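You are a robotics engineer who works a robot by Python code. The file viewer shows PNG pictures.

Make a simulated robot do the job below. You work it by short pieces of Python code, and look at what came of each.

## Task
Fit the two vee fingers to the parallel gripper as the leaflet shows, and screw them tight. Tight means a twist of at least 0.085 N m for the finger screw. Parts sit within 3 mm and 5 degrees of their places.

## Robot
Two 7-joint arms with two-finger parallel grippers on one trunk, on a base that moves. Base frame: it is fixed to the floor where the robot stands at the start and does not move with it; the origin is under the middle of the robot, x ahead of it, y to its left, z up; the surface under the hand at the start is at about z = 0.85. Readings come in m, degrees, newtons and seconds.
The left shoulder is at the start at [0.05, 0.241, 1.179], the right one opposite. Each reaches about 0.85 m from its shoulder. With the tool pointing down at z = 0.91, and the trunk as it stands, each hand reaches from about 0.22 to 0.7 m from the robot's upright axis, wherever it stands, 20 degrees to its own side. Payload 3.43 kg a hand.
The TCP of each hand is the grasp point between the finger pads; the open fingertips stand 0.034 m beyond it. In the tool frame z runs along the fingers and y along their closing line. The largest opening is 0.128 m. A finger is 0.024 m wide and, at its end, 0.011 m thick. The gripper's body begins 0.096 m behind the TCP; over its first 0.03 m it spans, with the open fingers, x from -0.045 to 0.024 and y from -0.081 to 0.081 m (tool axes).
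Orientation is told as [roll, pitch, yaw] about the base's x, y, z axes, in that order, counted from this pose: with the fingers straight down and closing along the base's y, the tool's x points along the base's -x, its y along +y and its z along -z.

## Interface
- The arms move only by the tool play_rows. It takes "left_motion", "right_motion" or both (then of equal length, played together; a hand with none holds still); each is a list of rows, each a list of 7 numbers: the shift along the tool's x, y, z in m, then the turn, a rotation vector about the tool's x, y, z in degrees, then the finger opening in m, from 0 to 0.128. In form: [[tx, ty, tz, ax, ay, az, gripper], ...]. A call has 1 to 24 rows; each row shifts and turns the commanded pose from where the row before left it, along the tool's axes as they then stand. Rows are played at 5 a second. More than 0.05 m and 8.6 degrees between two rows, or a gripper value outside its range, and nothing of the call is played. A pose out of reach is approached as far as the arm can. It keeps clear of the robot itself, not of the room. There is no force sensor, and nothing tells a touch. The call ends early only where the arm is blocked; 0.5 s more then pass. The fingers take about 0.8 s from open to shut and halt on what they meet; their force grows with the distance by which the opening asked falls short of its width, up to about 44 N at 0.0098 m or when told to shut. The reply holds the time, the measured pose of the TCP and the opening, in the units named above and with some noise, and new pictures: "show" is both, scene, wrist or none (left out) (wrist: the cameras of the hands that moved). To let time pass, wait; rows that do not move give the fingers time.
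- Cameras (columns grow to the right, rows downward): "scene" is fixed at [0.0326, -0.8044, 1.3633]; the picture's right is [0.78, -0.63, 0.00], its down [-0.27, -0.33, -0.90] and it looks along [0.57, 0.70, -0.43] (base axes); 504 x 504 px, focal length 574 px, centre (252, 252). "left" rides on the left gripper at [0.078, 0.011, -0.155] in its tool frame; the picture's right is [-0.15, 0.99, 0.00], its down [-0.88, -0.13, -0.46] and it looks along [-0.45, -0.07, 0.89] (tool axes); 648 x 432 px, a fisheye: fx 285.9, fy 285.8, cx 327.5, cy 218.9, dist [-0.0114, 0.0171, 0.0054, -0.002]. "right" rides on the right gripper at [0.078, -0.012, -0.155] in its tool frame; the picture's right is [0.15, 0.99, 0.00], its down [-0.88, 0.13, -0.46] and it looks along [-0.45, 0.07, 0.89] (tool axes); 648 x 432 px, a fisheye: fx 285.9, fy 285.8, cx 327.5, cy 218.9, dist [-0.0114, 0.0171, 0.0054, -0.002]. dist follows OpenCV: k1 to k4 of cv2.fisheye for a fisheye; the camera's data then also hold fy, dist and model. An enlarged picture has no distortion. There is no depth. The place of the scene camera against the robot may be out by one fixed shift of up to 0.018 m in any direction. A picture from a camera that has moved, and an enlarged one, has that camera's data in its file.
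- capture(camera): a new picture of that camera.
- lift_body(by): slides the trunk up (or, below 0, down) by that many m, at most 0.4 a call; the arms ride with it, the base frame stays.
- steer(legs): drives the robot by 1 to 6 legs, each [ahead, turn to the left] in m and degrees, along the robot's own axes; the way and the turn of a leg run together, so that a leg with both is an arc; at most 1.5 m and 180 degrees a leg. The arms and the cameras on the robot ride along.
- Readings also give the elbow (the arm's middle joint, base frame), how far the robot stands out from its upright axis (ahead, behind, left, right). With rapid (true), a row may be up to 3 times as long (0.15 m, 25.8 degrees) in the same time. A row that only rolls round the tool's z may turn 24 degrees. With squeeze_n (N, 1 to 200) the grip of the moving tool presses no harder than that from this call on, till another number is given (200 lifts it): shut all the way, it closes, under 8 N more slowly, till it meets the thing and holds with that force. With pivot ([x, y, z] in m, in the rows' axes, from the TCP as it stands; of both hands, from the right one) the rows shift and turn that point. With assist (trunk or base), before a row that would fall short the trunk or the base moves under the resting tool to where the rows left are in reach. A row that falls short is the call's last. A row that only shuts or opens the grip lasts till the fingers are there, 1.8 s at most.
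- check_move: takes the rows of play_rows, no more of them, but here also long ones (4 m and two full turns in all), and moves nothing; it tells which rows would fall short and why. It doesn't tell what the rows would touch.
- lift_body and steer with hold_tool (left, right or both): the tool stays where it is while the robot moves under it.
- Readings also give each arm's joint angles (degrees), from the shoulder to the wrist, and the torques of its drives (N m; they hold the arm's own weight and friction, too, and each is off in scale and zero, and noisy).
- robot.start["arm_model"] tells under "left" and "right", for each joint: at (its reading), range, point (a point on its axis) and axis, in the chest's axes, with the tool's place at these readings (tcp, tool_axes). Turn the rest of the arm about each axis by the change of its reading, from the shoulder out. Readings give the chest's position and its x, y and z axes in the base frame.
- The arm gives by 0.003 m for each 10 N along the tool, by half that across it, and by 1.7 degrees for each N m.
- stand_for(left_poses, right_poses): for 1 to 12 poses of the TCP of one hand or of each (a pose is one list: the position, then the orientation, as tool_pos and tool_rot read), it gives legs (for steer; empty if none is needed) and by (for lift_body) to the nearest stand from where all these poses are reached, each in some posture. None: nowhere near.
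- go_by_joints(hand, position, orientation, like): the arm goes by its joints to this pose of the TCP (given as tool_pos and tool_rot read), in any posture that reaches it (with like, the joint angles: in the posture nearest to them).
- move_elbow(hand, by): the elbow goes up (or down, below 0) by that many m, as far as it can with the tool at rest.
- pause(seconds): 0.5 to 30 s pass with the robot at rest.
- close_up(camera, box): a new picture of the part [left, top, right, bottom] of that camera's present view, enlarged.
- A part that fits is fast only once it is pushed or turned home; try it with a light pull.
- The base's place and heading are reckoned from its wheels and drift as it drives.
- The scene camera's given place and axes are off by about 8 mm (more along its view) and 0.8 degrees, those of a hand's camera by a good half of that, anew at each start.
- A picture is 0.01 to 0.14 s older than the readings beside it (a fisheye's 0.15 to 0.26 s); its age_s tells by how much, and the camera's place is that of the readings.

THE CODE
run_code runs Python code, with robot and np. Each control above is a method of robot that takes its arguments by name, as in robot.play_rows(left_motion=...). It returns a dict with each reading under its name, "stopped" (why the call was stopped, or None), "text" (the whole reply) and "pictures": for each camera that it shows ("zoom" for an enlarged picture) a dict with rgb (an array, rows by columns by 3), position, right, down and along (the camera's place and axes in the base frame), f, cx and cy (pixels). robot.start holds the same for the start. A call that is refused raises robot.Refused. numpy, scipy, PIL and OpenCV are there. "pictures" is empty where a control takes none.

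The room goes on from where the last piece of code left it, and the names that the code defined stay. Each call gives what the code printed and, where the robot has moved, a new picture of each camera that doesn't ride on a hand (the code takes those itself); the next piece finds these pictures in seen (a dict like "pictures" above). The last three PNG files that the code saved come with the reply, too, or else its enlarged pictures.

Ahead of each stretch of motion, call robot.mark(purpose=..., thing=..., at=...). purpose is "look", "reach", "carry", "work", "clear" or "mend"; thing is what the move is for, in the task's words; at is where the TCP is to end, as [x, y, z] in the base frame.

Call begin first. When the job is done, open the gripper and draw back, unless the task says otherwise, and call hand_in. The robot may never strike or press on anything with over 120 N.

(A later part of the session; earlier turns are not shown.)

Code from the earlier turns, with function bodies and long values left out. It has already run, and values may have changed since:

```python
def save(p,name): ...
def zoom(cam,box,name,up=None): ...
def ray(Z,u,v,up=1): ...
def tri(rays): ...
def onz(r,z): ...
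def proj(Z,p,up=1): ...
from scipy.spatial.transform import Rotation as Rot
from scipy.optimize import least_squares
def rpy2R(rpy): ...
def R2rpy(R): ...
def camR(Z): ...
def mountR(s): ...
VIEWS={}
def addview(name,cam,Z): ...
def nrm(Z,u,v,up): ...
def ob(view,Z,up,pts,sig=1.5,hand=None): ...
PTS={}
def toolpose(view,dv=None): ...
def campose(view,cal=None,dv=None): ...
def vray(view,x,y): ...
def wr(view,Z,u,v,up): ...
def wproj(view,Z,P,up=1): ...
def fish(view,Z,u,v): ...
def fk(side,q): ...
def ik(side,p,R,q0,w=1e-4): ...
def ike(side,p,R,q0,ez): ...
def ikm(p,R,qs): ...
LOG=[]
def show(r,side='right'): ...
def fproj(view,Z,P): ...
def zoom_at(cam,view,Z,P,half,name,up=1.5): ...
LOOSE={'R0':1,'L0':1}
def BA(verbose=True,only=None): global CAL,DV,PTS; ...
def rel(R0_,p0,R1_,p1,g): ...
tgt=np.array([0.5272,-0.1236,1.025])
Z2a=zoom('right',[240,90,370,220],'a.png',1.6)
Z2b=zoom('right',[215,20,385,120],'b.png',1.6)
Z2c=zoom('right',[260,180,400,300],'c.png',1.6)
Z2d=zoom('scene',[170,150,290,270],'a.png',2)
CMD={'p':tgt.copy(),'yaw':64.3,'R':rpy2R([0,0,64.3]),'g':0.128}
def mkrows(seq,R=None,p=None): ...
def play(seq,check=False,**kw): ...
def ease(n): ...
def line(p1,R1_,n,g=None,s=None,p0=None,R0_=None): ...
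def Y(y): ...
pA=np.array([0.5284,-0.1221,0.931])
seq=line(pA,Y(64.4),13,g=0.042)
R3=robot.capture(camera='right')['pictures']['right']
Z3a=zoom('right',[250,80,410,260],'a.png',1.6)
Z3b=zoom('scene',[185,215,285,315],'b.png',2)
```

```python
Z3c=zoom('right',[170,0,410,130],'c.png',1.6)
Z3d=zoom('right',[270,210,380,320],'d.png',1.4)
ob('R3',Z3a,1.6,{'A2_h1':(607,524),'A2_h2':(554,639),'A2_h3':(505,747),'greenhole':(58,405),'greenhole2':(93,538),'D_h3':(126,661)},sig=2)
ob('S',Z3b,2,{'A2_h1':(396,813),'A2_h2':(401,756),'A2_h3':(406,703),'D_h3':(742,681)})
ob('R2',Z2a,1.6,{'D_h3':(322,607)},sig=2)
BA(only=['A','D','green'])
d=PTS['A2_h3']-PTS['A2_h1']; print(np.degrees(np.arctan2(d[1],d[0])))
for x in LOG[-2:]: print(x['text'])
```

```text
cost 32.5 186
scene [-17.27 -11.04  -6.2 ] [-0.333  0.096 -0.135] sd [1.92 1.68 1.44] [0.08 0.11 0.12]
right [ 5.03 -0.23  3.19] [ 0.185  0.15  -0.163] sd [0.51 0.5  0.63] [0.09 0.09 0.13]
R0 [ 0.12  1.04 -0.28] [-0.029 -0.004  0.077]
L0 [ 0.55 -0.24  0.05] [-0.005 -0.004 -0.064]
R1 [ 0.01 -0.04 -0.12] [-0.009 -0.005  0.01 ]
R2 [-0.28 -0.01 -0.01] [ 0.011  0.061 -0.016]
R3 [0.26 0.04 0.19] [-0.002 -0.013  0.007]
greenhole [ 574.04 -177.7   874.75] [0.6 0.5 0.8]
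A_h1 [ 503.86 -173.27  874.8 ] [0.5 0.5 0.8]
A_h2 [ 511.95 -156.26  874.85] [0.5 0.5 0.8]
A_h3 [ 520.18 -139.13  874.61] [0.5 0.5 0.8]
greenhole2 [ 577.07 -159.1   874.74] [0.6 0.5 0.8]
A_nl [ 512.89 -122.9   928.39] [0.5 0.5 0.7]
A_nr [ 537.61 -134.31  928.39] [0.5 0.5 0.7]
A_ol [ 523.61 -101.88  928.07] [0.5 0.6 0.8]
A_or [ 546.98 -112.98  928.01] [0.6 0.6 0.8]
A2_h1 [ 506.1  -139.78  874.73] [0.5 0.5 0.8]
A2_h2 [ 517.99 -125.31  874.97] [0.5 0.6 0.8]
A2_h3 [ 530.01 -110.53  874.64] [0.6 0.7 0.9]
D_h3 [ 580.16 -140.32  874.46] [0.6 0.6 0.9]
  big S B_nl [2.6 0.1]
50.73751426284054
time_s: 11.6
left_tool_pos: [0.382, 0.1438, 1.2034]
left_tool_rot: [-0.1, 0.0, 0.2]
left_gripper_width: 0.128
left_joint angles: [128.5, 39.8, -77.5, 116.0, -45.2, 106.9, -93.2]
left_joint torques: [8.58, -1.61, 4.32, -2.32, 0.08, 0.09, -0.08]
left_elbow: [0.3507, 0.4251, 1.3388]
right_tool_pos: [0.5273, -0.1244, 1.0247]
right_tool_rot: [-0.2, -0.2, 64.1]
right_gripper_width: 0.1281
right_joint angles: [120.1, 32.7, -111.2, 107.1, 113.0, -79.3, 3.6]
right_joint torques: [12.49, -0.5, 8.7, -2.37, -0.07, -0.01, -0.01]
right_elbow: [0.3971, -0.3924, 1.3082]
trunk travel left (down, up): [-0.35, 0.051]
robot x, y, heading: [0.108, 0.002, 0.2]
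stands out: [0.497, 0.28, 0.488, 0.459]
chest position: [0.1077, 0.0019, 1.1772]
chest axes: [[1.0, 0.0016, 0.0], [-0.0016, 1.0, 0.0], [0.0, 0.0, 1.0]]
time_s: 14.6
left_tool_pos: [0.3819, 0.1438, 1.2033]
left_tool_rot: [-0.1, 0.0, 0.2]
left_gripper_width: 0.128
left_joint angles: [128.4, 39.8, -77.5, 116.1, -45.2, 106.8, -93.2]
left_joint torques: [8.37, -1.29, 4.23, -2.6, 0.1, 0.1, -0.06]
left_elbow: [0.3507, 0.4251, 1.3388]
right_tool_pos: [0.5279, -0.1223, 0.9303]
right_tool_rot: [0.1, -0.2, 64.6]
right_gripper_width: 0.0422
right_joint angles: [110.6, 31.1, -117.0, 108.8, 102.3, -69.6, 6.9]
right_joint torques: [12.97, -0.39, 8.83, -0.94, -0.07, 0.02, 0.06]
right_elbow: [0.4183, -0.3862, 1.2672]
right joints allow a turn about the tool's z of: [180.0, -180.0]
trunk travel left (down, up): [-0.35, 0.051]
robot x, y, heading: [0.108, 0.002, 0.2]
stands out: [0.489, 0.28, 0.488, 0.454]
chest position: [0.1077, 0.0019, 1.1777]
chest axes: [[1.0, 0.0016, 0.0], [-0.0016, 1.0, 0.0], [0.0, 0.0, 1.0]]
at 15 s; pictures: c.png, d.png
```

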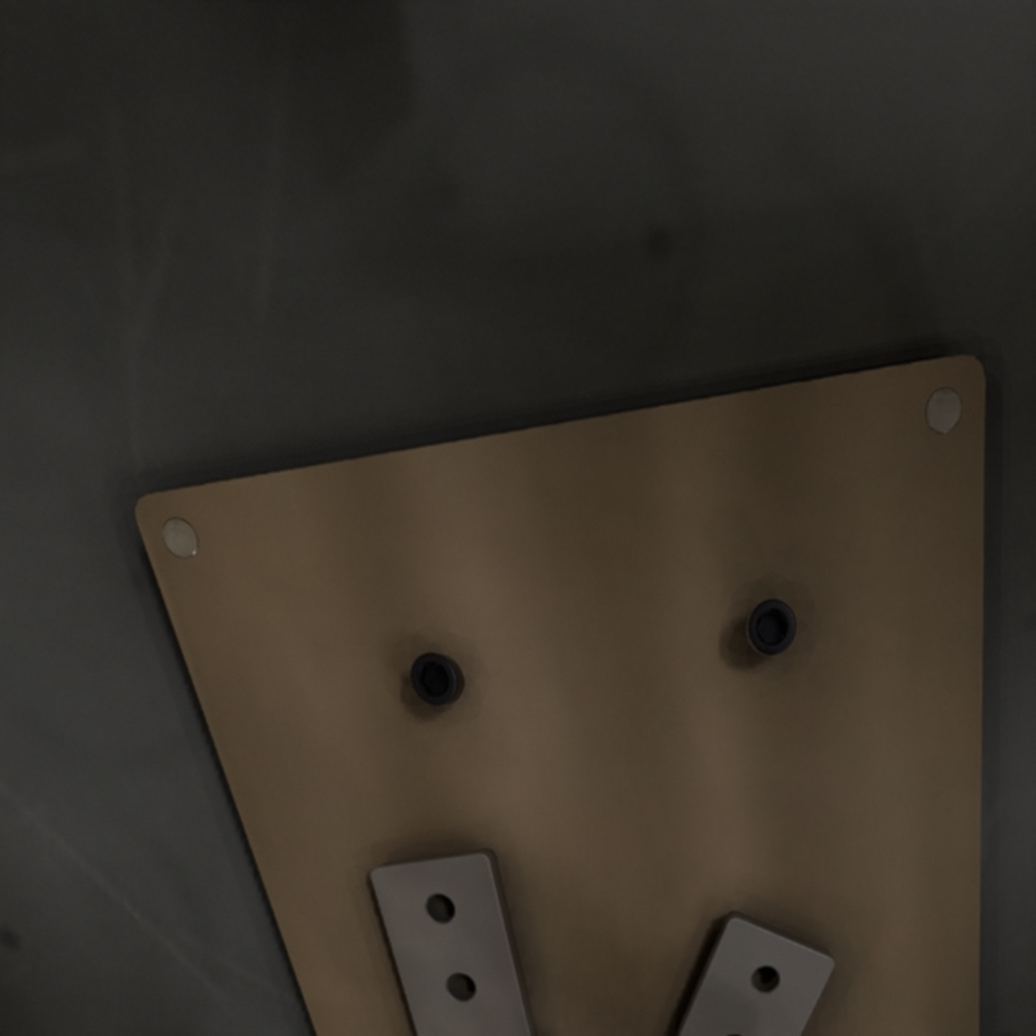

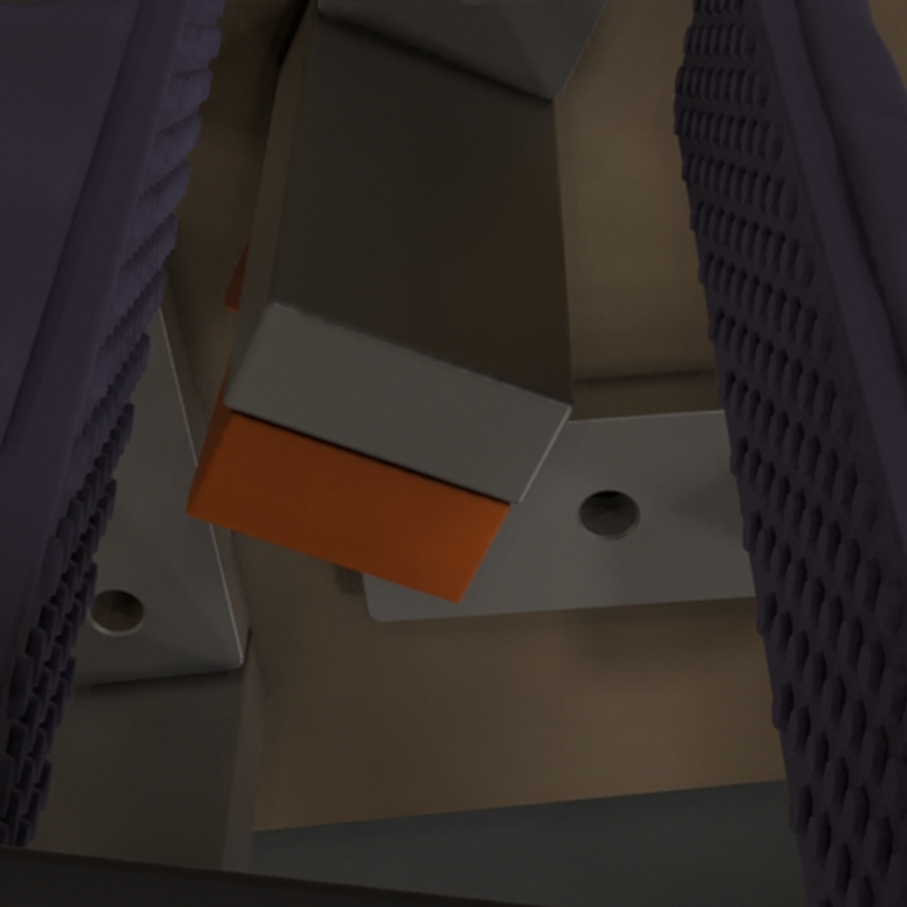

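```python
ob('R3',Z3c,1.6,{'boardnail':(943,410),'boardnail3':(180,537),'screwA':(772,627),'screwB':(435,679)})
ob('R3',Z3d,1.4,{'A2_nl':(572,406),'A2_nr':(273,303),'A2_ol':(459,602),'A2_or':(188,514),'C_h2':(609,514),'B_h3':(117,612)},sig=2.5)
ob('S',Z3b,2,{'A2_nl':(324,394),'A2_nr':(490,394),'A2_ol':(337,335),'A2_or':(488,335),'f++':(319,665),'f-+':(578,635)} if False else {'A2_nl':(324,394),'A2_nr':(490,394),'A2_ol':(337,335),'A2_or':(488,335)},sig=2.5)
BA(only=['A2','screw'])
print(VIEWS['R0']['p'],R2rpy(VIEWS['R0']['R']))
d=PTS['A2_h3']-PTS['A2_h1']; d[2]=0; d/=np.linalg.norm(d); yawA=np.degrees(np.arctan2(d[1],d[0])); print(yawA)
mid=(PTS['A2_nl']+PTS['A2_nr'])/2; print(mid,(mid-PTS['A2_h3'])@d,np.cross(d,mid-PTS['A2_h3'])[2])
def offs(view):
    R,p=toolpose(view); return p-CMD['p'],R@CMD['R'].T
op,oR=offs('R3'); print(op,np.degrees(Rot.from_matrix(oR).as_rotvec()))
```

```text
cost 38.4 202
scene [-18.17 -12.14  -5.64] [-0.336  0.099 -0.172] sd [1.86 1.64 1.37] [0.08 0.11 0.11]
right [ 5.16 -0.36  2.9 ] [ 0.168  0.143 -0.177] sd [0.5  0.51 0.62] [0.09 0.09 0.12]
R0 [-0.13  0.94 -0.34] [-0.033 -0.004  0.08 ]
L0 [ 0.48 -0.18  0.05] [-0.006 -0.004 -0.058]
R1 [-0.01 -0.1  -0.14] [-0.015 -0.002  0.011]
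R2 [-0.25  0.13 -0.21] [ 0.022  0.049 -0.016]
R3 [ 0.26 -0.04  0.51] [-0.005  0.001  0.006]
screwA [ 486.27 -209.83  877.06] [0.5 0.4 0.7]
screwB [ 555.07 -221.02  876.98] [0.6 0.5 0.7]
A2_h1 [ 506.22 -139.67  874.27] [0.5 0.5 0.8]
A2_h2 [ 518.17 -125.1   874.47] [0.5 0.6 0.8]
A2_h3 [ 530.27 -110.22  874.09] [0.6 0.6 0.8]
A2_nl [527.33 -92.36 927.33] [0.6 0.8 0.9]
A2_nr [ 548.22 -109.97  927.84] [0.6 0.8 1. ]
A2_ol [542.77 -74.78 927.41] [0.6 0.9 1. ]
A2_or [562.47 -91.43 927.84] [0.7 0.9 1. ]
  big S B_nl [2.7 0.1]
[ 0.3335 -0.3685  1.1125] [-0.0007 -0.0154  0.0067]
50.76796340125116
[ 0.5378 -0.1012  0.9276] 0.01176089656459412 -8.785874083201955e-05
[-0.0002  0.001  -0.0006] [ 0.1847 -0.1921  0.1993]
at 15 s; pictures: none, as the robot has not moved
```

```python
tg=mid+0.0065*d-op; tg[2]=0.931
via=tg-0.022*d
robot.mark(purpose='mend',thing='first vee finger',at=[float(x) for x in tg])
seq=line(via,Y(50.7),4,g=0.037,s=[0.15,0.5,0.85,1.0])
seq[-1]=(via+0.002*d,Y(50.7),0.034)
seq+=line(tg,Y(50.7),5,g=0.034,s=[0.25,0.5,0.75,0.93,1],p0=via,R0_=Y(50.7))
r=play(seq,check=True)
def snap(name,pause=True):
    if pause: robot.pause(seconds=0.5)
    Z=robot.capture(camera='right')['pictures']['right']; addview(name,'right',Z)
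    V=VIEWS[name]; print(name,V['p'],np.round(R2rpy(V['R']),2),'vs cmd mm',np.round((V['p']-CMD['p'])*1000,2),np.round(np.degrees(Rot.from_matrix(V['R']@CMD['R'].T).as_rotvec()),2))
    return Z
R4=snap('R4',pause=False)
Z4a=zoom('right',[240,100,410,290],'a.png',1.6)
Z4b=zoom('scene',[185,215,285,315],'b.png',2)
```

```text
t 16.7 stop None pos [0.5422, -0.0962, 0.932] rot [0.1, 0.0, 50.7] w 0.0343
   q [110.1, 25.5, -116.8, 103.3, 104.5, -69.2, 20.2] tq [13.47, -0.61, 8.95, -1.38, 0.03, -0.03, -0.01] chest [0.1076, 0.0019, 1.1774] base [0.108, 0.002, 0.2]
   err mm [0.07 0.89 1.  ] deg [ 0.06  0.08 -0.  ]
R4 [ 0.5424 -0.0959  0.9303] [-0.18  0.01 50.81] vs cmd mm [ 0.31  1.2  -0.74] [-0.11 -0.13  0.11]
at 17 s; pictures: scene, a.png, b.png
```

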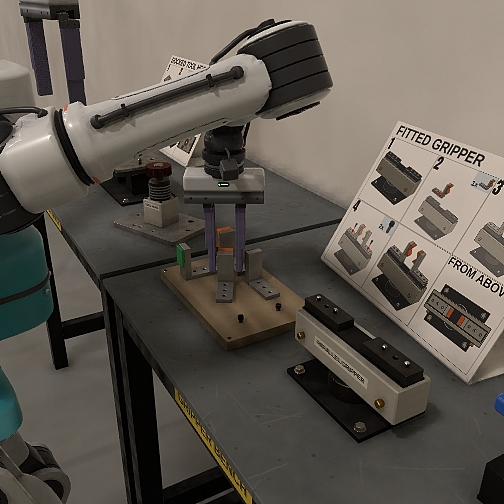

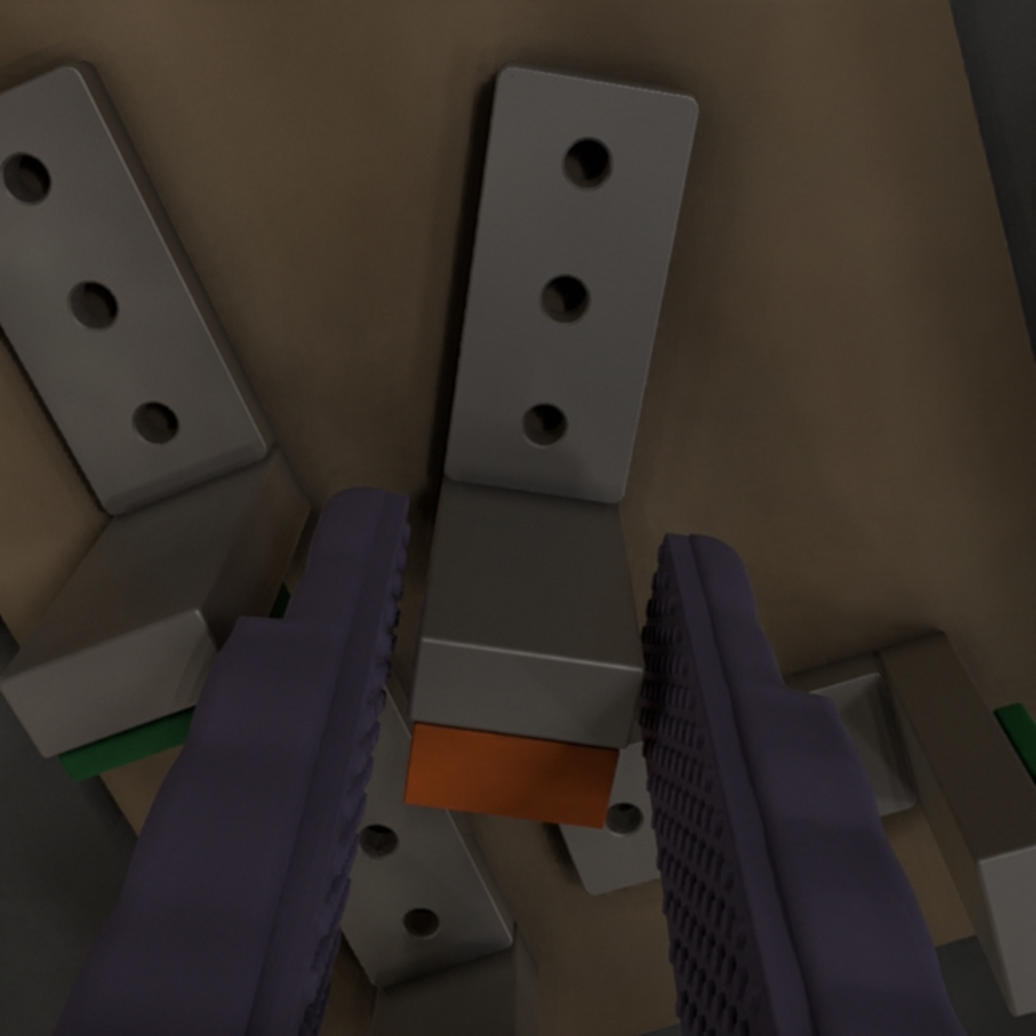

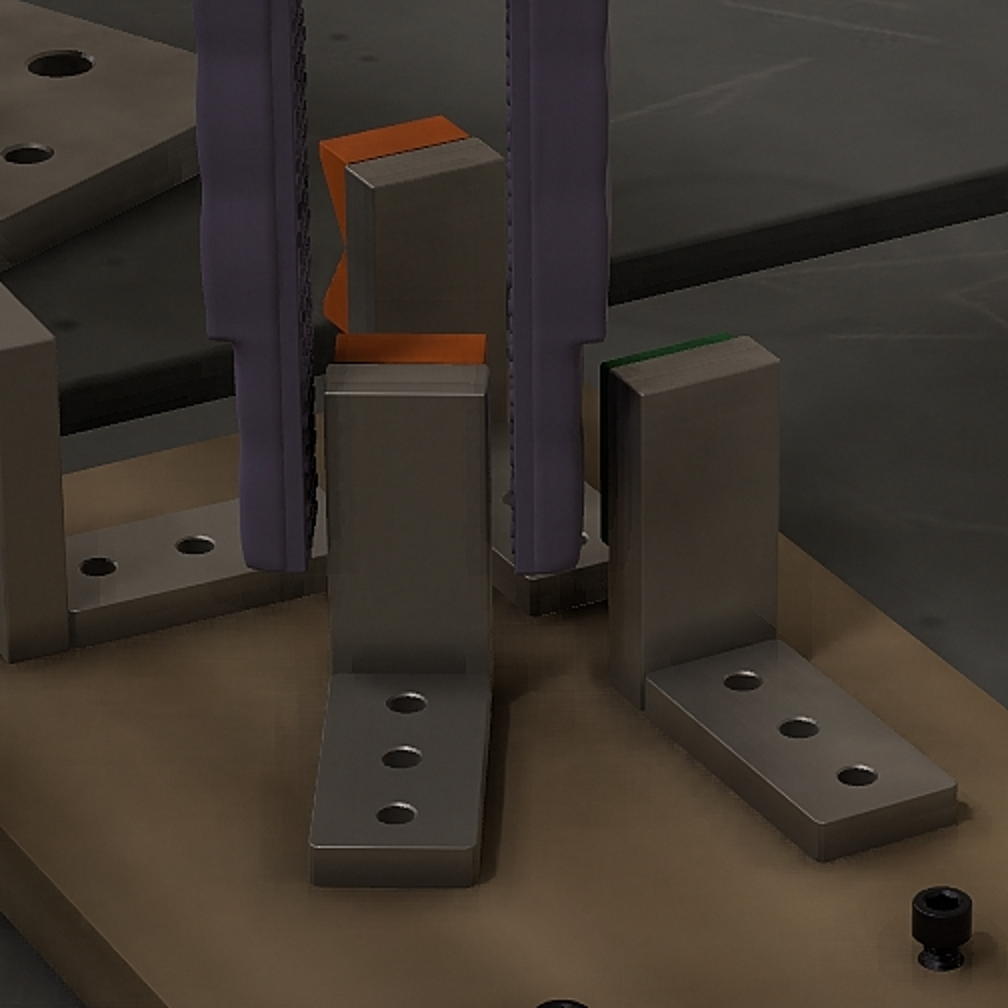

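```python
ob('R4',Z4a,1.6,{'A2_h1':(588,162),'A2_h2':(565,298),'A2_h3':(545,424),'greenhole':(27,177),'greenhole2':(93,304),'D_h3':(156,423),'A2_nl':(643,667),'A2_nr':(421,638),'A2_ol':(603,828),'A2_or':(406,802),'B_h2':(379,840),'B_h3':(421,922),'C_h1':(624,818)},sig=2)
robot.mark(purpose='reach',thing='first vee finger',at=[float(x) for x in CMD['p']])
r=play([(CMD['p'],CMD['R'],0.0)]*2,squeeze_n=35)
R5=snap('R5',pause=False)
Z5a=zoom('right',[240,100,410,290],'a.png',1.6)
Z5b=zoom('scene',[185,215,285,315],'b.png',2)
```

```text
t 17.9 stop None pos [0.5416, -0.0974, 0.9294] rot [0.1, 0.0, 50.7] w 0.0274
   q [110.2, 25.4, -116.8, 103.4, 104.5, -69.1, 20.4] tq [14.04, -0.45, 8.95, -1.2, -0.02, -0.02, 0.03] chest [0.1077, 0.0019, 1.1774] base [0.108, 0.002, 0.2]
   err mm [-0.53 -0.31 -1.6 ] deg [ 0.06  0.08 -0.  ]
R5 [ 0.542  -0.0965  0.9306] [-0.1  -0.06 50.7 ] vs cmd mm [-0.11  0.59 -0.44] [-0.02 -0.12  0.  ]
at 18 s; pictures: scene, a.png, b.png
```

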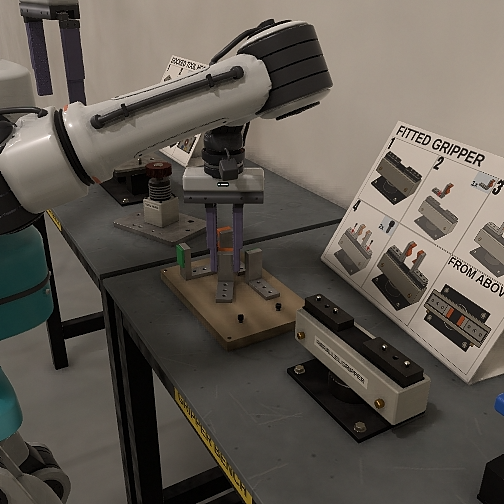

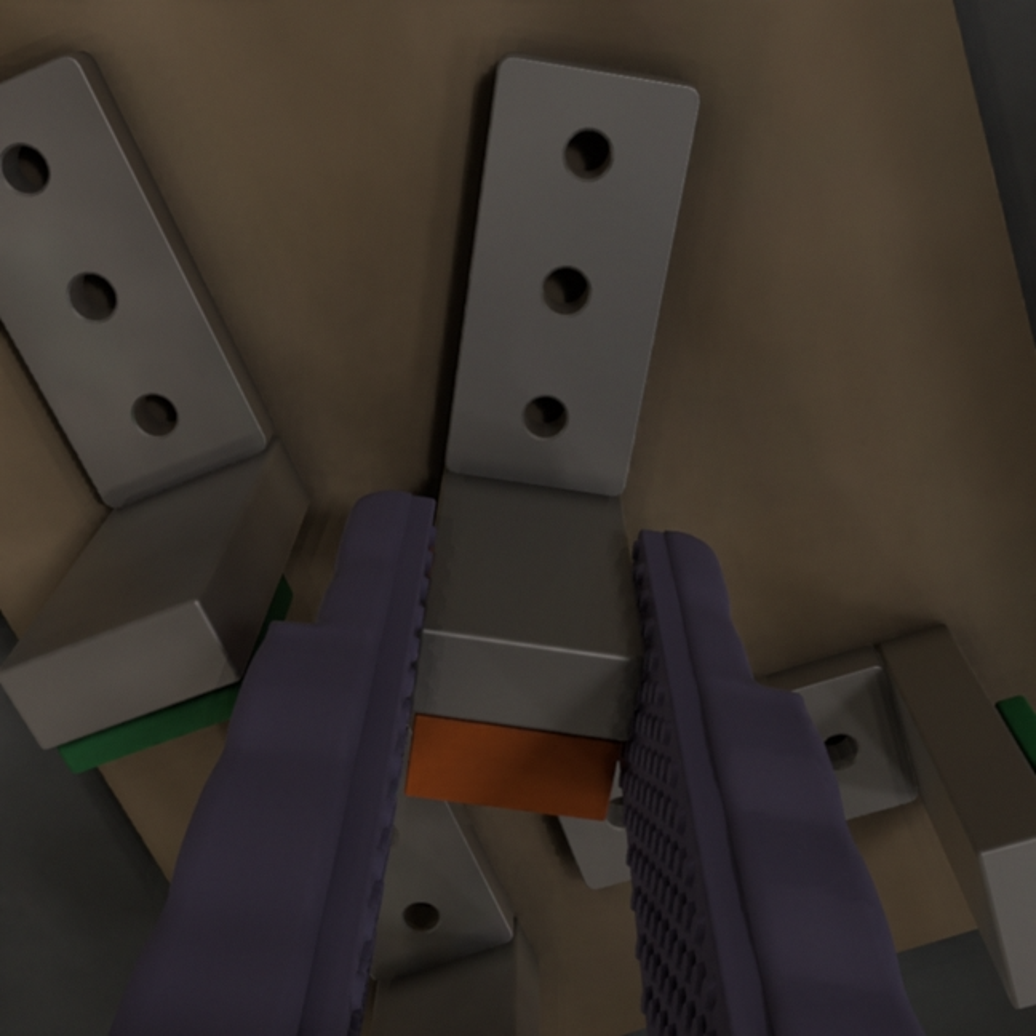

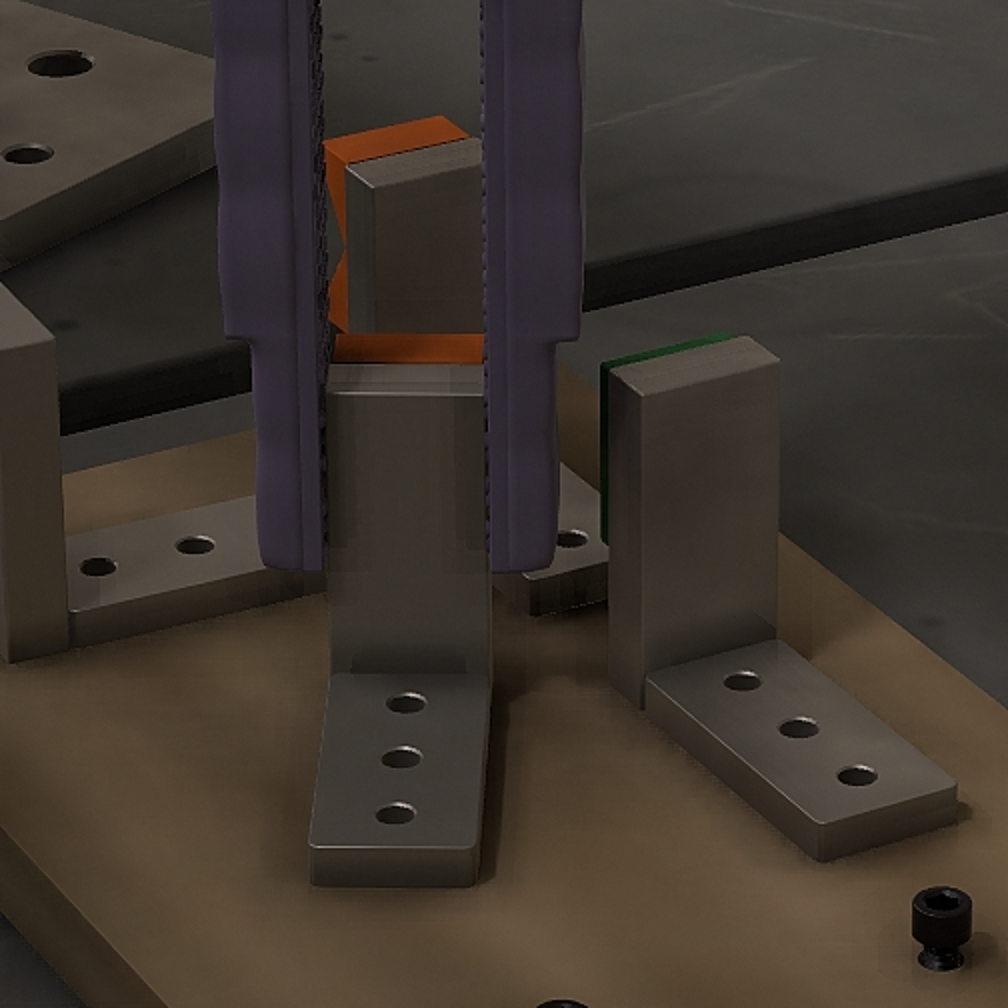

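```python
ob('R5',Z5a,1.6,{'A2_h1':(589,153),'A2_h2':(567,290),'A2_h3':(546,416),'greenhole':(26,168),'greenhole2':(93,296),'D_h3':(155,414),'B_h3':(421,916),'A2_or':(408,794)},sig=2)
LOOSE['R4']=1; LOOSE['R3']=1
BA(only=['A2','pin','hole'])
Rt,pt=toolpose('R5')
HA={k:Rt.T@(PTS['A2_'+k]-pt) for k in('h1','h2','h3','nl','nr')}; print(HA)
dj=PTS['pinL_out']-PTS['pinR_out']; dj[2]=0; dj/=np.linalg.norm(dj); yawJ=np.degrees(np.arctan2(dj[1],dj[0])); print(yawJ)
nj=np.array([dj[1],-dj[0],0])
cL=(PTS['pinL_out']+PTS['pinL_in'])/2
Rf=Y(yawJ-180); pf=cL-Rf@HA['h2']; pf[2]=1.033; hov=pf-0.025*nj; print(pf,hov)
p0=CMD['p'].copy(); y0=50.7; y1=yawJ-180
rate=np.array([0,0,0,3,6]+[8.4]*15+[7,5,2.5,0.8]); sy=np.cumsum(rate)/rate.sum(); print(rate.sum(),y0-y1)
zz=np.interp(np.arange(1,25),[0,1,2,3,4,5,6,7,8,10,18,24],[0.931,0.937,0.953,0.974,0.994,1.010,1.022,1.031,1.037,1.042,1.042,1.033])
sx=np.clip((np.arange(1,25)-3)/21,0,1); sx=sx*sx*(3-2*sx)
seq=[(np.r_[(p0+(hov-p0)*sx[i])[:2],zz[i]],Y(y0+(y1-y0)*sy[i]),0.0) for i in range(24)]
print(robot.check_move(right_motion=mkrows(seq))['text'])
```

```text
cost 39.1 244
scene [-17.27 -10.51  -6.28] [-0.341  0.122 -0.159] sd [1.76 1.52 1.35] [0.08 0.1  0.11]
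right [ 4.94 -0.04  3.28] [ 0.19   0.128 -0.156] sd [0.48 0.48 0.6 ] [0.09 0.08 0.12]
L0 [ 0.58 -0.24  0.04] [-0.006 -0.004 -0.07 ]
R1 [ 0.   -0.06 -0.13] [-0.015 -0.009  0.007]
R2 [-0.17 -0.19 -0.1 ] [-0.004  0.048 -0.022]
R3 [ 0.35 -0.51  1.08] [-0.005  0.011 -0.006]
R4 [-0.95 -1.14  0.26] [ 0.     0.    -0.079]
R5 [0.17 0.3  0.08] [ 0.013 -0.003  0.019]
pinR_out [ 498.48 -506.81  953.83] [0.8 0.7 0.7]
pinR_in [ 504.51 -469.58  953.96] [0.8 0.7 0.7]
holeR [ 501.46 -488.23  948.99] [0.8 0.7 0.7]
pinL_in [ 520.09 -373.17  953.73] [0.7 0.6 0.8]
pinL_out [ 526.18 -335.79  953.84] [0.7 0.6 0.7]
holeL [ 522.95 -354.37  948.59] [0.7 0.6 0.8]
A2_h1 [ 506.12 -139.95  874.77] [0.4 0.5 0.7]
A2_h2 [ 518.11 -125.38  874.92] [0.5 0.5 0.7]
A2_h3 [ 530.18 -110.62  874.58] [0.5 0.5 0.8]
A2_nl [527.18 -92.92 927.84] [0.5 0.7 0.9]
A2_nr [ 548.13 -110.17  928.04] [0.6 0.6 0.9]
A2_ol [542.73 -75.15 927.72] [0.6 0.8 0.9]
A2_or [562.38 -91.52 927.91] [0.6 0.7 0.9]
  big S B_nl [2.7 0.1]
{'h1': array([0.0568, 0.0003, 0.0558]), 'h2': array([0.0379, 0.0003, 0.0557]), 'h3': array([0.0188, 0.0003, 0.056 ]), 'nl': array([0.007 , 0.0137, 0.0028]), 'nr': array([ 0.0071, -0.0134,  0.0026])}
80.80091501843967
[ 0.5168 -0.3919  1.033 ] [ 0.4921 -0.3879  1.033 ]
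150.3 149.89908498156035
every row is in reach
at 18 s; pictures: scene
```

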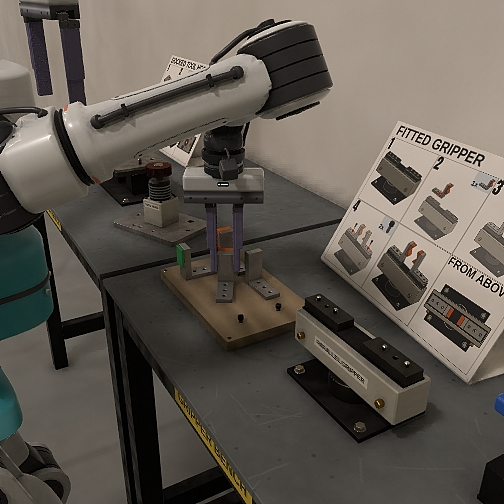

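```python
robot.mark(purpose='carry',thing='first vee finger',at=[0.5168,-0.3919,1.012])
r=play(seq)
R6=snap('R6')
Z6a=zoom('right',[240,100,410,290],'a.png',1.6)
Z6b=zoom('scene',[275,225,385,335],'b.png',2)
```

```text
t 23.0 stop None pos [0.4911, -0.3887, 1.0331] rot [0.0, 0.0, -99.0] w 0.0274
   q [133.9, 76.2, -122.5, 112.0, 102.8, -95.9, 132.6] tq [9.04, -5.33, 9.85, -1.41, 0.1, -0.03, -0.01] chest [0.1077, 0.0019, 1.1778] base [0.108, 0.002, 0.2]
   err mm [-1.04 -0.84  0.1 ] deg [0.  0.  0.2]
R6 [ 0.4896 -0.3889  1.0328] [  0.06   0.09 -98.87] vs cmd mm [-2.51 -1.07 -0.21] [ 0.08 -0.08  0.33]
at 24 s; pictures: scene, a.png, b.png
```

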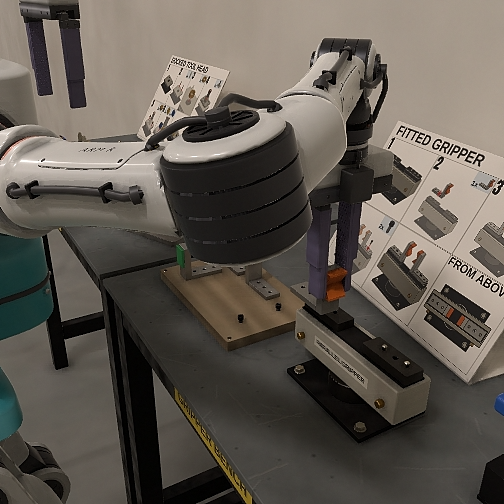

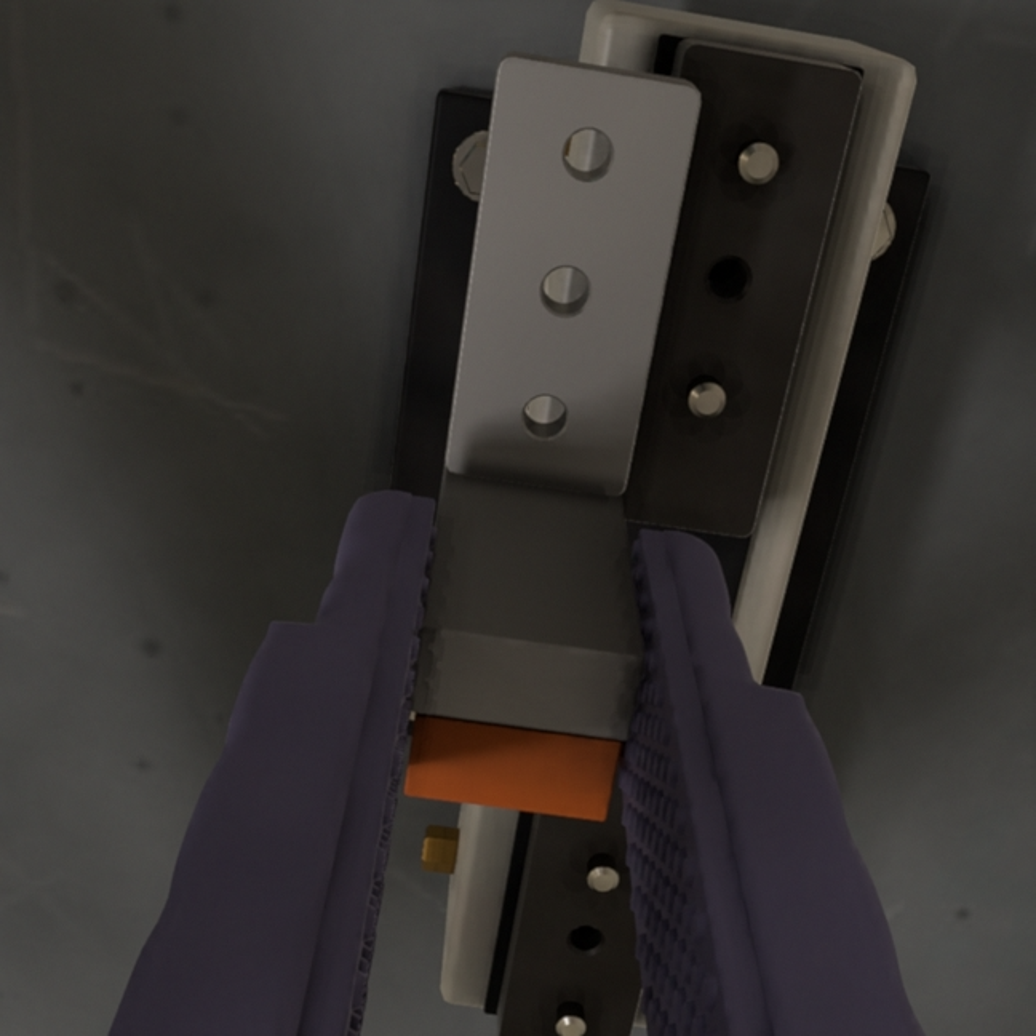

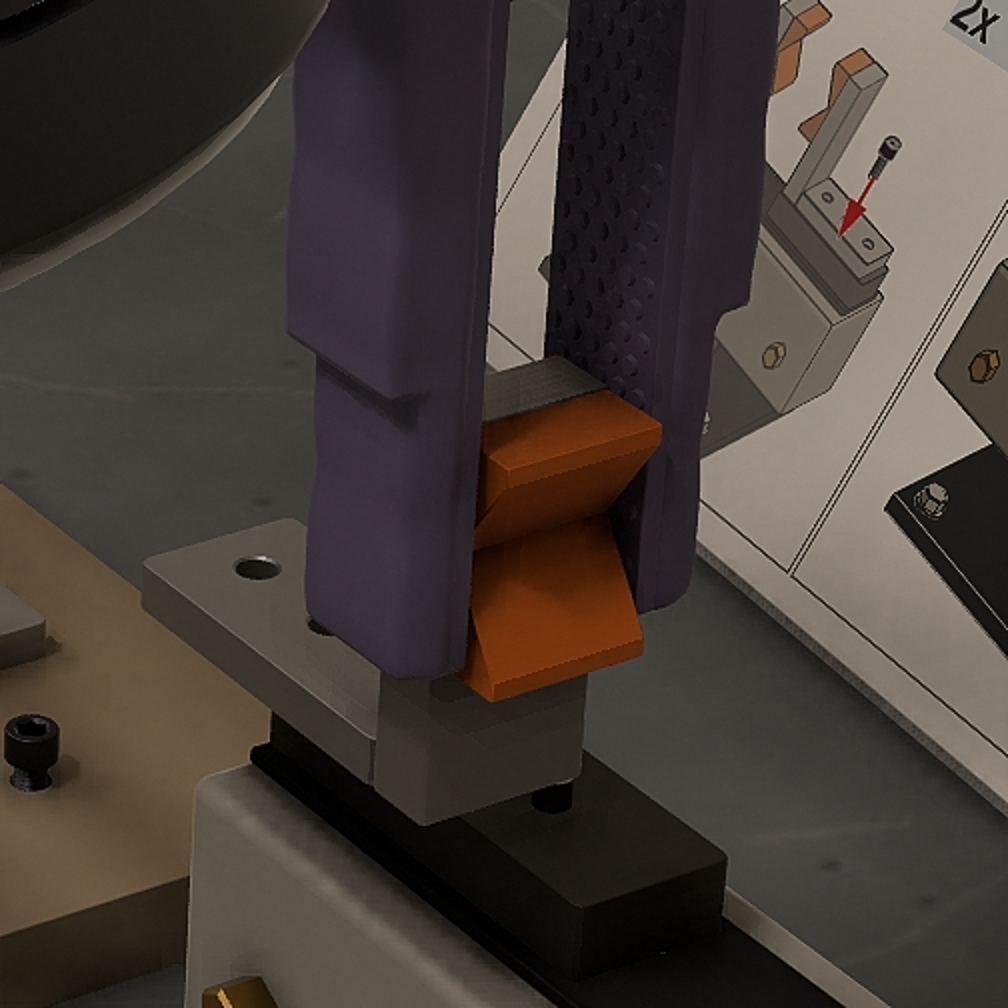

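```python
Z6c=zoom('right',[315,105,405,195],'a.png',1.6)
Z6d=zoom('scene',[280,265,365,350],'b.png',2)
from scipy import ndimage as ndi
def refine_circle(Z,u,v,rad,up,sign=0,n=72,w=0.3):
    """fit ellipse to strongest radial edge near radius rad (in upscaled px); returns centre in upscaled px"""
    g=ndi.gaussian_filter(Z['rgb'].astype(float).mean(2),0.7)
    c=np.array([u,v])/up; r0=rad/up
    for it in range(3):
        th=np.linspace(0,2*np.pi,n,endpoint=False); rr=np.linspace(r0*(1-w),r0*(1+w),61)
        X=c[0]+np.outer(np.cos(th),rr)-0.5; Yy=c[1]+np.outer(np.sin(th),rr)-0.5
        pr=ndi.map_coordinates(g,[Yy,X],order=3); gr=np.gradient(pr,axis=1)
        gr=np.abs(gr) if sign==0 else gr*sign
        k=gr.argmax(1); re=rr[k]
        A=np.c_[np.ones(n),np.cos(th),np.sin(th),np.cos(2*th),np.sin(2*th)]
        s=least_squares(lambda x:A@x-re,[r0,0,0,0,0],loss='cauchy',f_scale=0.4).x
        c=c+s[1:3]; r0=s[0]
    return c*up,r0*up,np.median(np.abs(A@s-re))*up
```

```text
at 24 s; pictures: a.png, b.png
```

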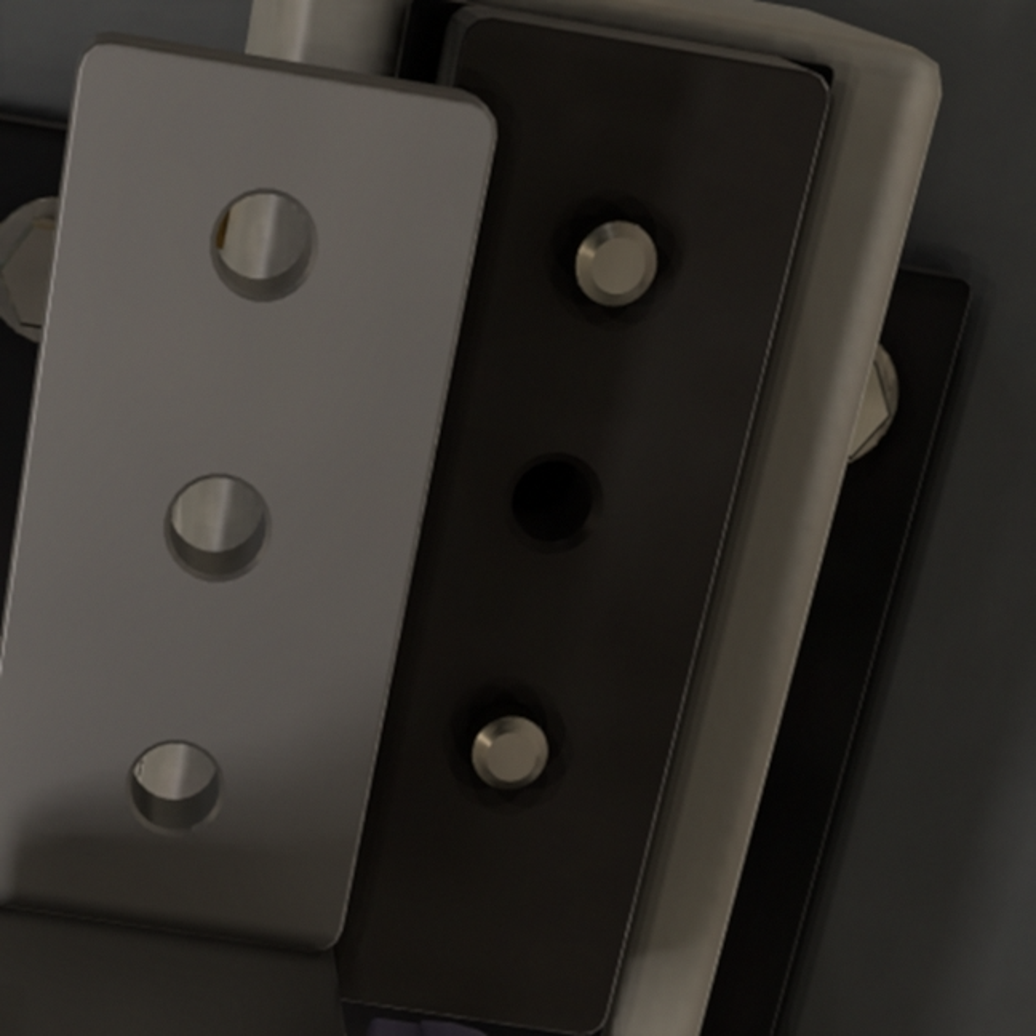

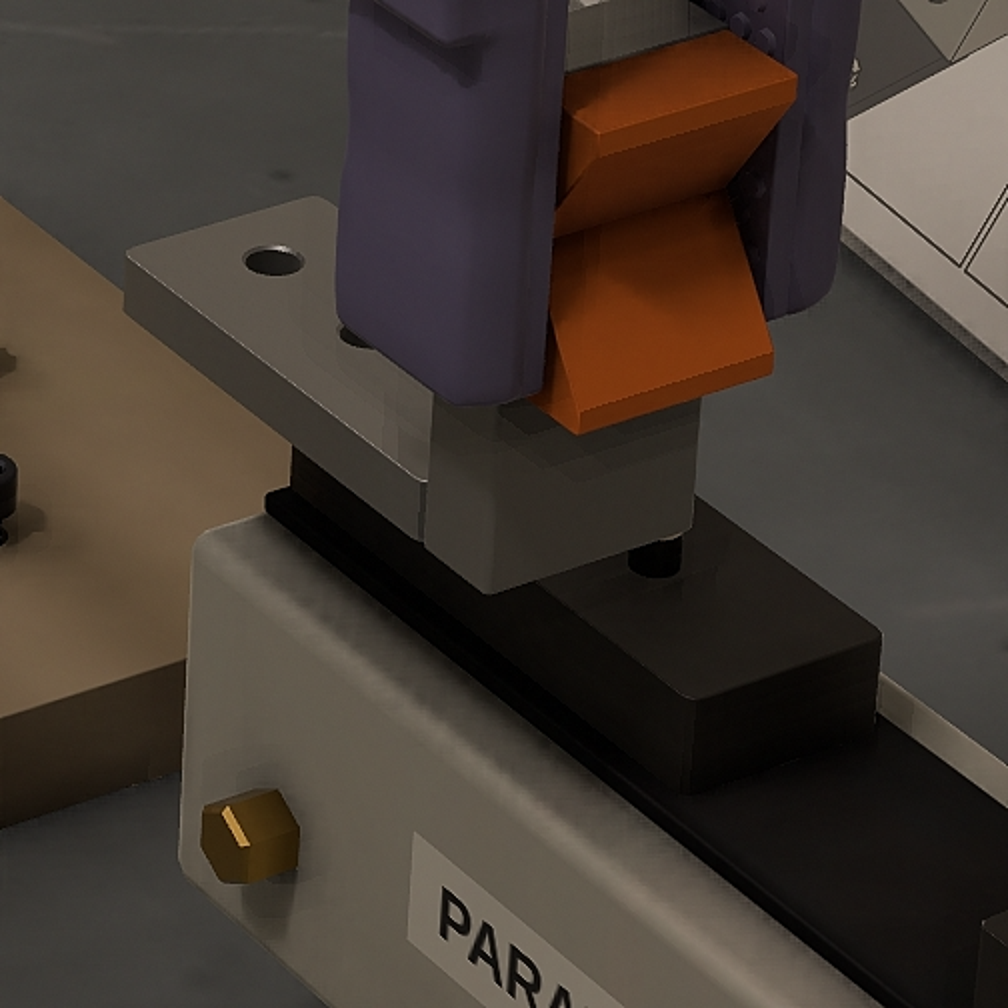

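```python
for n,(u,v,rad) in {'h1':(264,245,54),'h2':(217,527,53),'h3':(175,785,47),'po':(616,264,42),'pi':(510,753,38),'hole':(554,500,44)}.items():
    print(n,refine_circle(Z6c,u,v,rad,1.6,w=0.18))
ob('R6',Z6c,1.6,{'pinL_out':(616,264),'pinL_in':(510,753),'holeL':(556,502)},sig=2)
ob('R6',Z6a,1.6,{'pinR_in':(603,878),'holeR':(586,938),'pinR_out':(571,1025)},sig=1.5)
ob('R6',Z6c,1.6,{'HA_h1':(264,245),'HA_h2':(217,527),'HA_h3':(175,785)},sig=2,hand='R6')
ob('R6',Z6a,1.6,{'HA_ol':(604,821),'HA_or':(405,795)},sig=2,hand='R6')
ob('S',Z6d,2,{'HA_h1':(274,260),'HA_ol':(797,73),'HA_or':(598,134)},sig=2,hand='R6')
ob('S',Z5b,2,{'HA_h1':(396,813),'HA_h2':(401,756),'HA_h3':(406,703)},sig=2,hand='R5')
BA(only=['HA','pin','hole','f'])
```

```text
h1 (array([265.5662, 247.8197]), np.float64(53.95414662137989), np.float64(0.4595077718615812))
h2 (array([219.3422, 529.6588]), np.float64(52.5951935513955), np.float64(0.7977731418154917))
h3 (array([176.9435, 785.8852]), np.float64(44.52558824608407), np.float64(0.5540545540099856))
po (array([616.7887, 263.8885]), np.float64(41.50742106056549), np.float64(0.1215147135737908))
pi (array([510.4353, 753.5455]), np.float64(37.15020822184267), np.float64(0.115273325155448))
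hole (array([556.1187, 498.1082]), np.float64(43.14331712134584), np.float64(0.4617610203594524))
cost 44.9 263
scene [-19.07 -11.    -6.81] [-0.281  0.217 -0.117] sd [1.65 1.28 1.27] [0.07 0.09 0.1 ]
right [ 5.67 -0.45  2.86] [ 0.161  0.102 -0.062] sd [0.4  0.35 0.58] [0.08 0.08 0.1 ]
R1 [-0.02 -0.33 -0.23] [-0.025 -0.006 -0.015]
R2 [-0.24 -0.21 -0.12] [-0.013  0.055 -0.029]
R3 [ 0.23 -0.5   0.96] [-0.005  0.01  -0.011]
R4 [-0.86 -1.11  0.19] [-0.001  0.    -0.086]
R5 [0.23 0.32 0.06] [ 0.015 -0.005  0.019]
R6 [0.04 0.25 0.18] [-0.011  0.001  0.024]
pinR_out [ 497.67 -507.72  953.79] [0.5 0.5 0.6]
pinR_in [ 503.78 -470.48  953.86] [0.5 0.5 0.7]
holeR [ 500.76 -489.12  948.82] [0.5 0.5 0.7]
pinL_in [ 519.53 -374.21  953.93] [0.3 0.3 0.7]
pinL_out [ 525.68 -336.79  953.91] [0.3 0.3 0.7]
holeL [ 522.79 -355.42  948.56] [0.3 0.3 0.7]
f-+ [ 12.26 -65.1   34.19] [0.3 0.3 0.4]
f-- [-11.36 -64.92  33.76] [0.4 0.4 0.5]
f++ [11.79 64.49 33.85] [0.3 0.4 0.5]
f+- [-11.55  64.39  34.18] [0.4 0.4 0.5]
HA_h1 [57.11 -0.02 55.74] [0.2 0.2 0.6]
HA_h2 [38.19 -0.19 55.66] [0.3 0.3 0.8]
HA_h3 [19.32 -0.26 55.9 ] [0.4 0.3 0.8]
HA_ol [-15.73  12.19   1.75] [0.4 0.3 0.6]
HA_or [-15.72 -13.43   2.03] [0.4 0.3 0.6]
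  big S B_nl [2.7 0.1]
at 24 s; pictures: none, as the robot has not moved
```

```python
def place_pose(view,ha,hb,wa,wb,dz):
    """tool pose (BA frame) that puts hand points ha,hb over world points wa,wb (xy), keeping the tilt; z so that mean hand point is at dz"""
    R,p=toolpose(view)
    a=R@(ha-hb); b=wa-wb
    dy=np.arctan2(b[1],b[0])-np.arctan2(a[1],a[0])
    Rz=Rot.from_euler('z',dy).as_matrix(); Rn=Rz@R
    pn=(wa+wb)/2-Rn@((ha+hb)/2); pn[2]=dz-(Rn@((ha+hb)/2))[2]
    return Rn,pn,Rz,pn-p
zj=0.9487; FOOT=0.0080
Rn,pn,Rz,dp=place_pose('R6',PTS['HA_h1'],PTS['HA_h3'],PTS['pinL_out'],PTS['pinL_in'],zj+FOOT+0.009)
print(pn,R2rpy(Rn),dp,np.degrees(Rot.from_matrix(Rz).as_rotvec()))
print('board',PTS['boardnail'],PTS['A2_h1'])
p1=CMD['p']+dp
seq=line(p1,Rz@CMD['R'],6)
for k,s in enumerate([0.05,0.15,0.35,0.65,0.9,1]): seq[k][0][2]=CMD['p'][2]+dp[2]*s
r=play(seq)
R7=snap('R7')
Z7a=zoom('right',[295,105,385,195],'a.png',1.6)
Z7b=zoom('scene',[285,265,370,350],'b.png',2)
```

```text
[ 0.5167 -0.3933  1.0215] [  0.0631   0.0774 -98.9622] [ 0.027  -0.0047 -0.0115] [ 0.      0.     -0.1137]
board [ 0.4445 -0.2362  0.8671] [ 0.5061 -0.1406  0.8749]
t 25.0 stop None pos [0.5185, -0.393, 1.0204] rot [0.0, 0.0, -99.5] w 0.0274
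   q [129.1, 72.2, -122.1, 106.2, 102.3, -92.3, 130.5] tq [10.32, -4.42, 9.7, -0.82, -0.05, 0.07, 0.11] chest [0.1085, 0.0011, 1.1789] base [0.108, 0.002, 0.2]
   err mm [-0.69 -0.49 -1.09] deg [ 0.    0.   -0.19]
R7 [ 0.5162 -0.3922  1.0205] [  0.04   0.12 -99.35] vs cmd mm [-2.95  0.28 -0.95] [ 0.11 -0.06 -0.03]
at 26 s; pictures: scene, a.png, b.png
```

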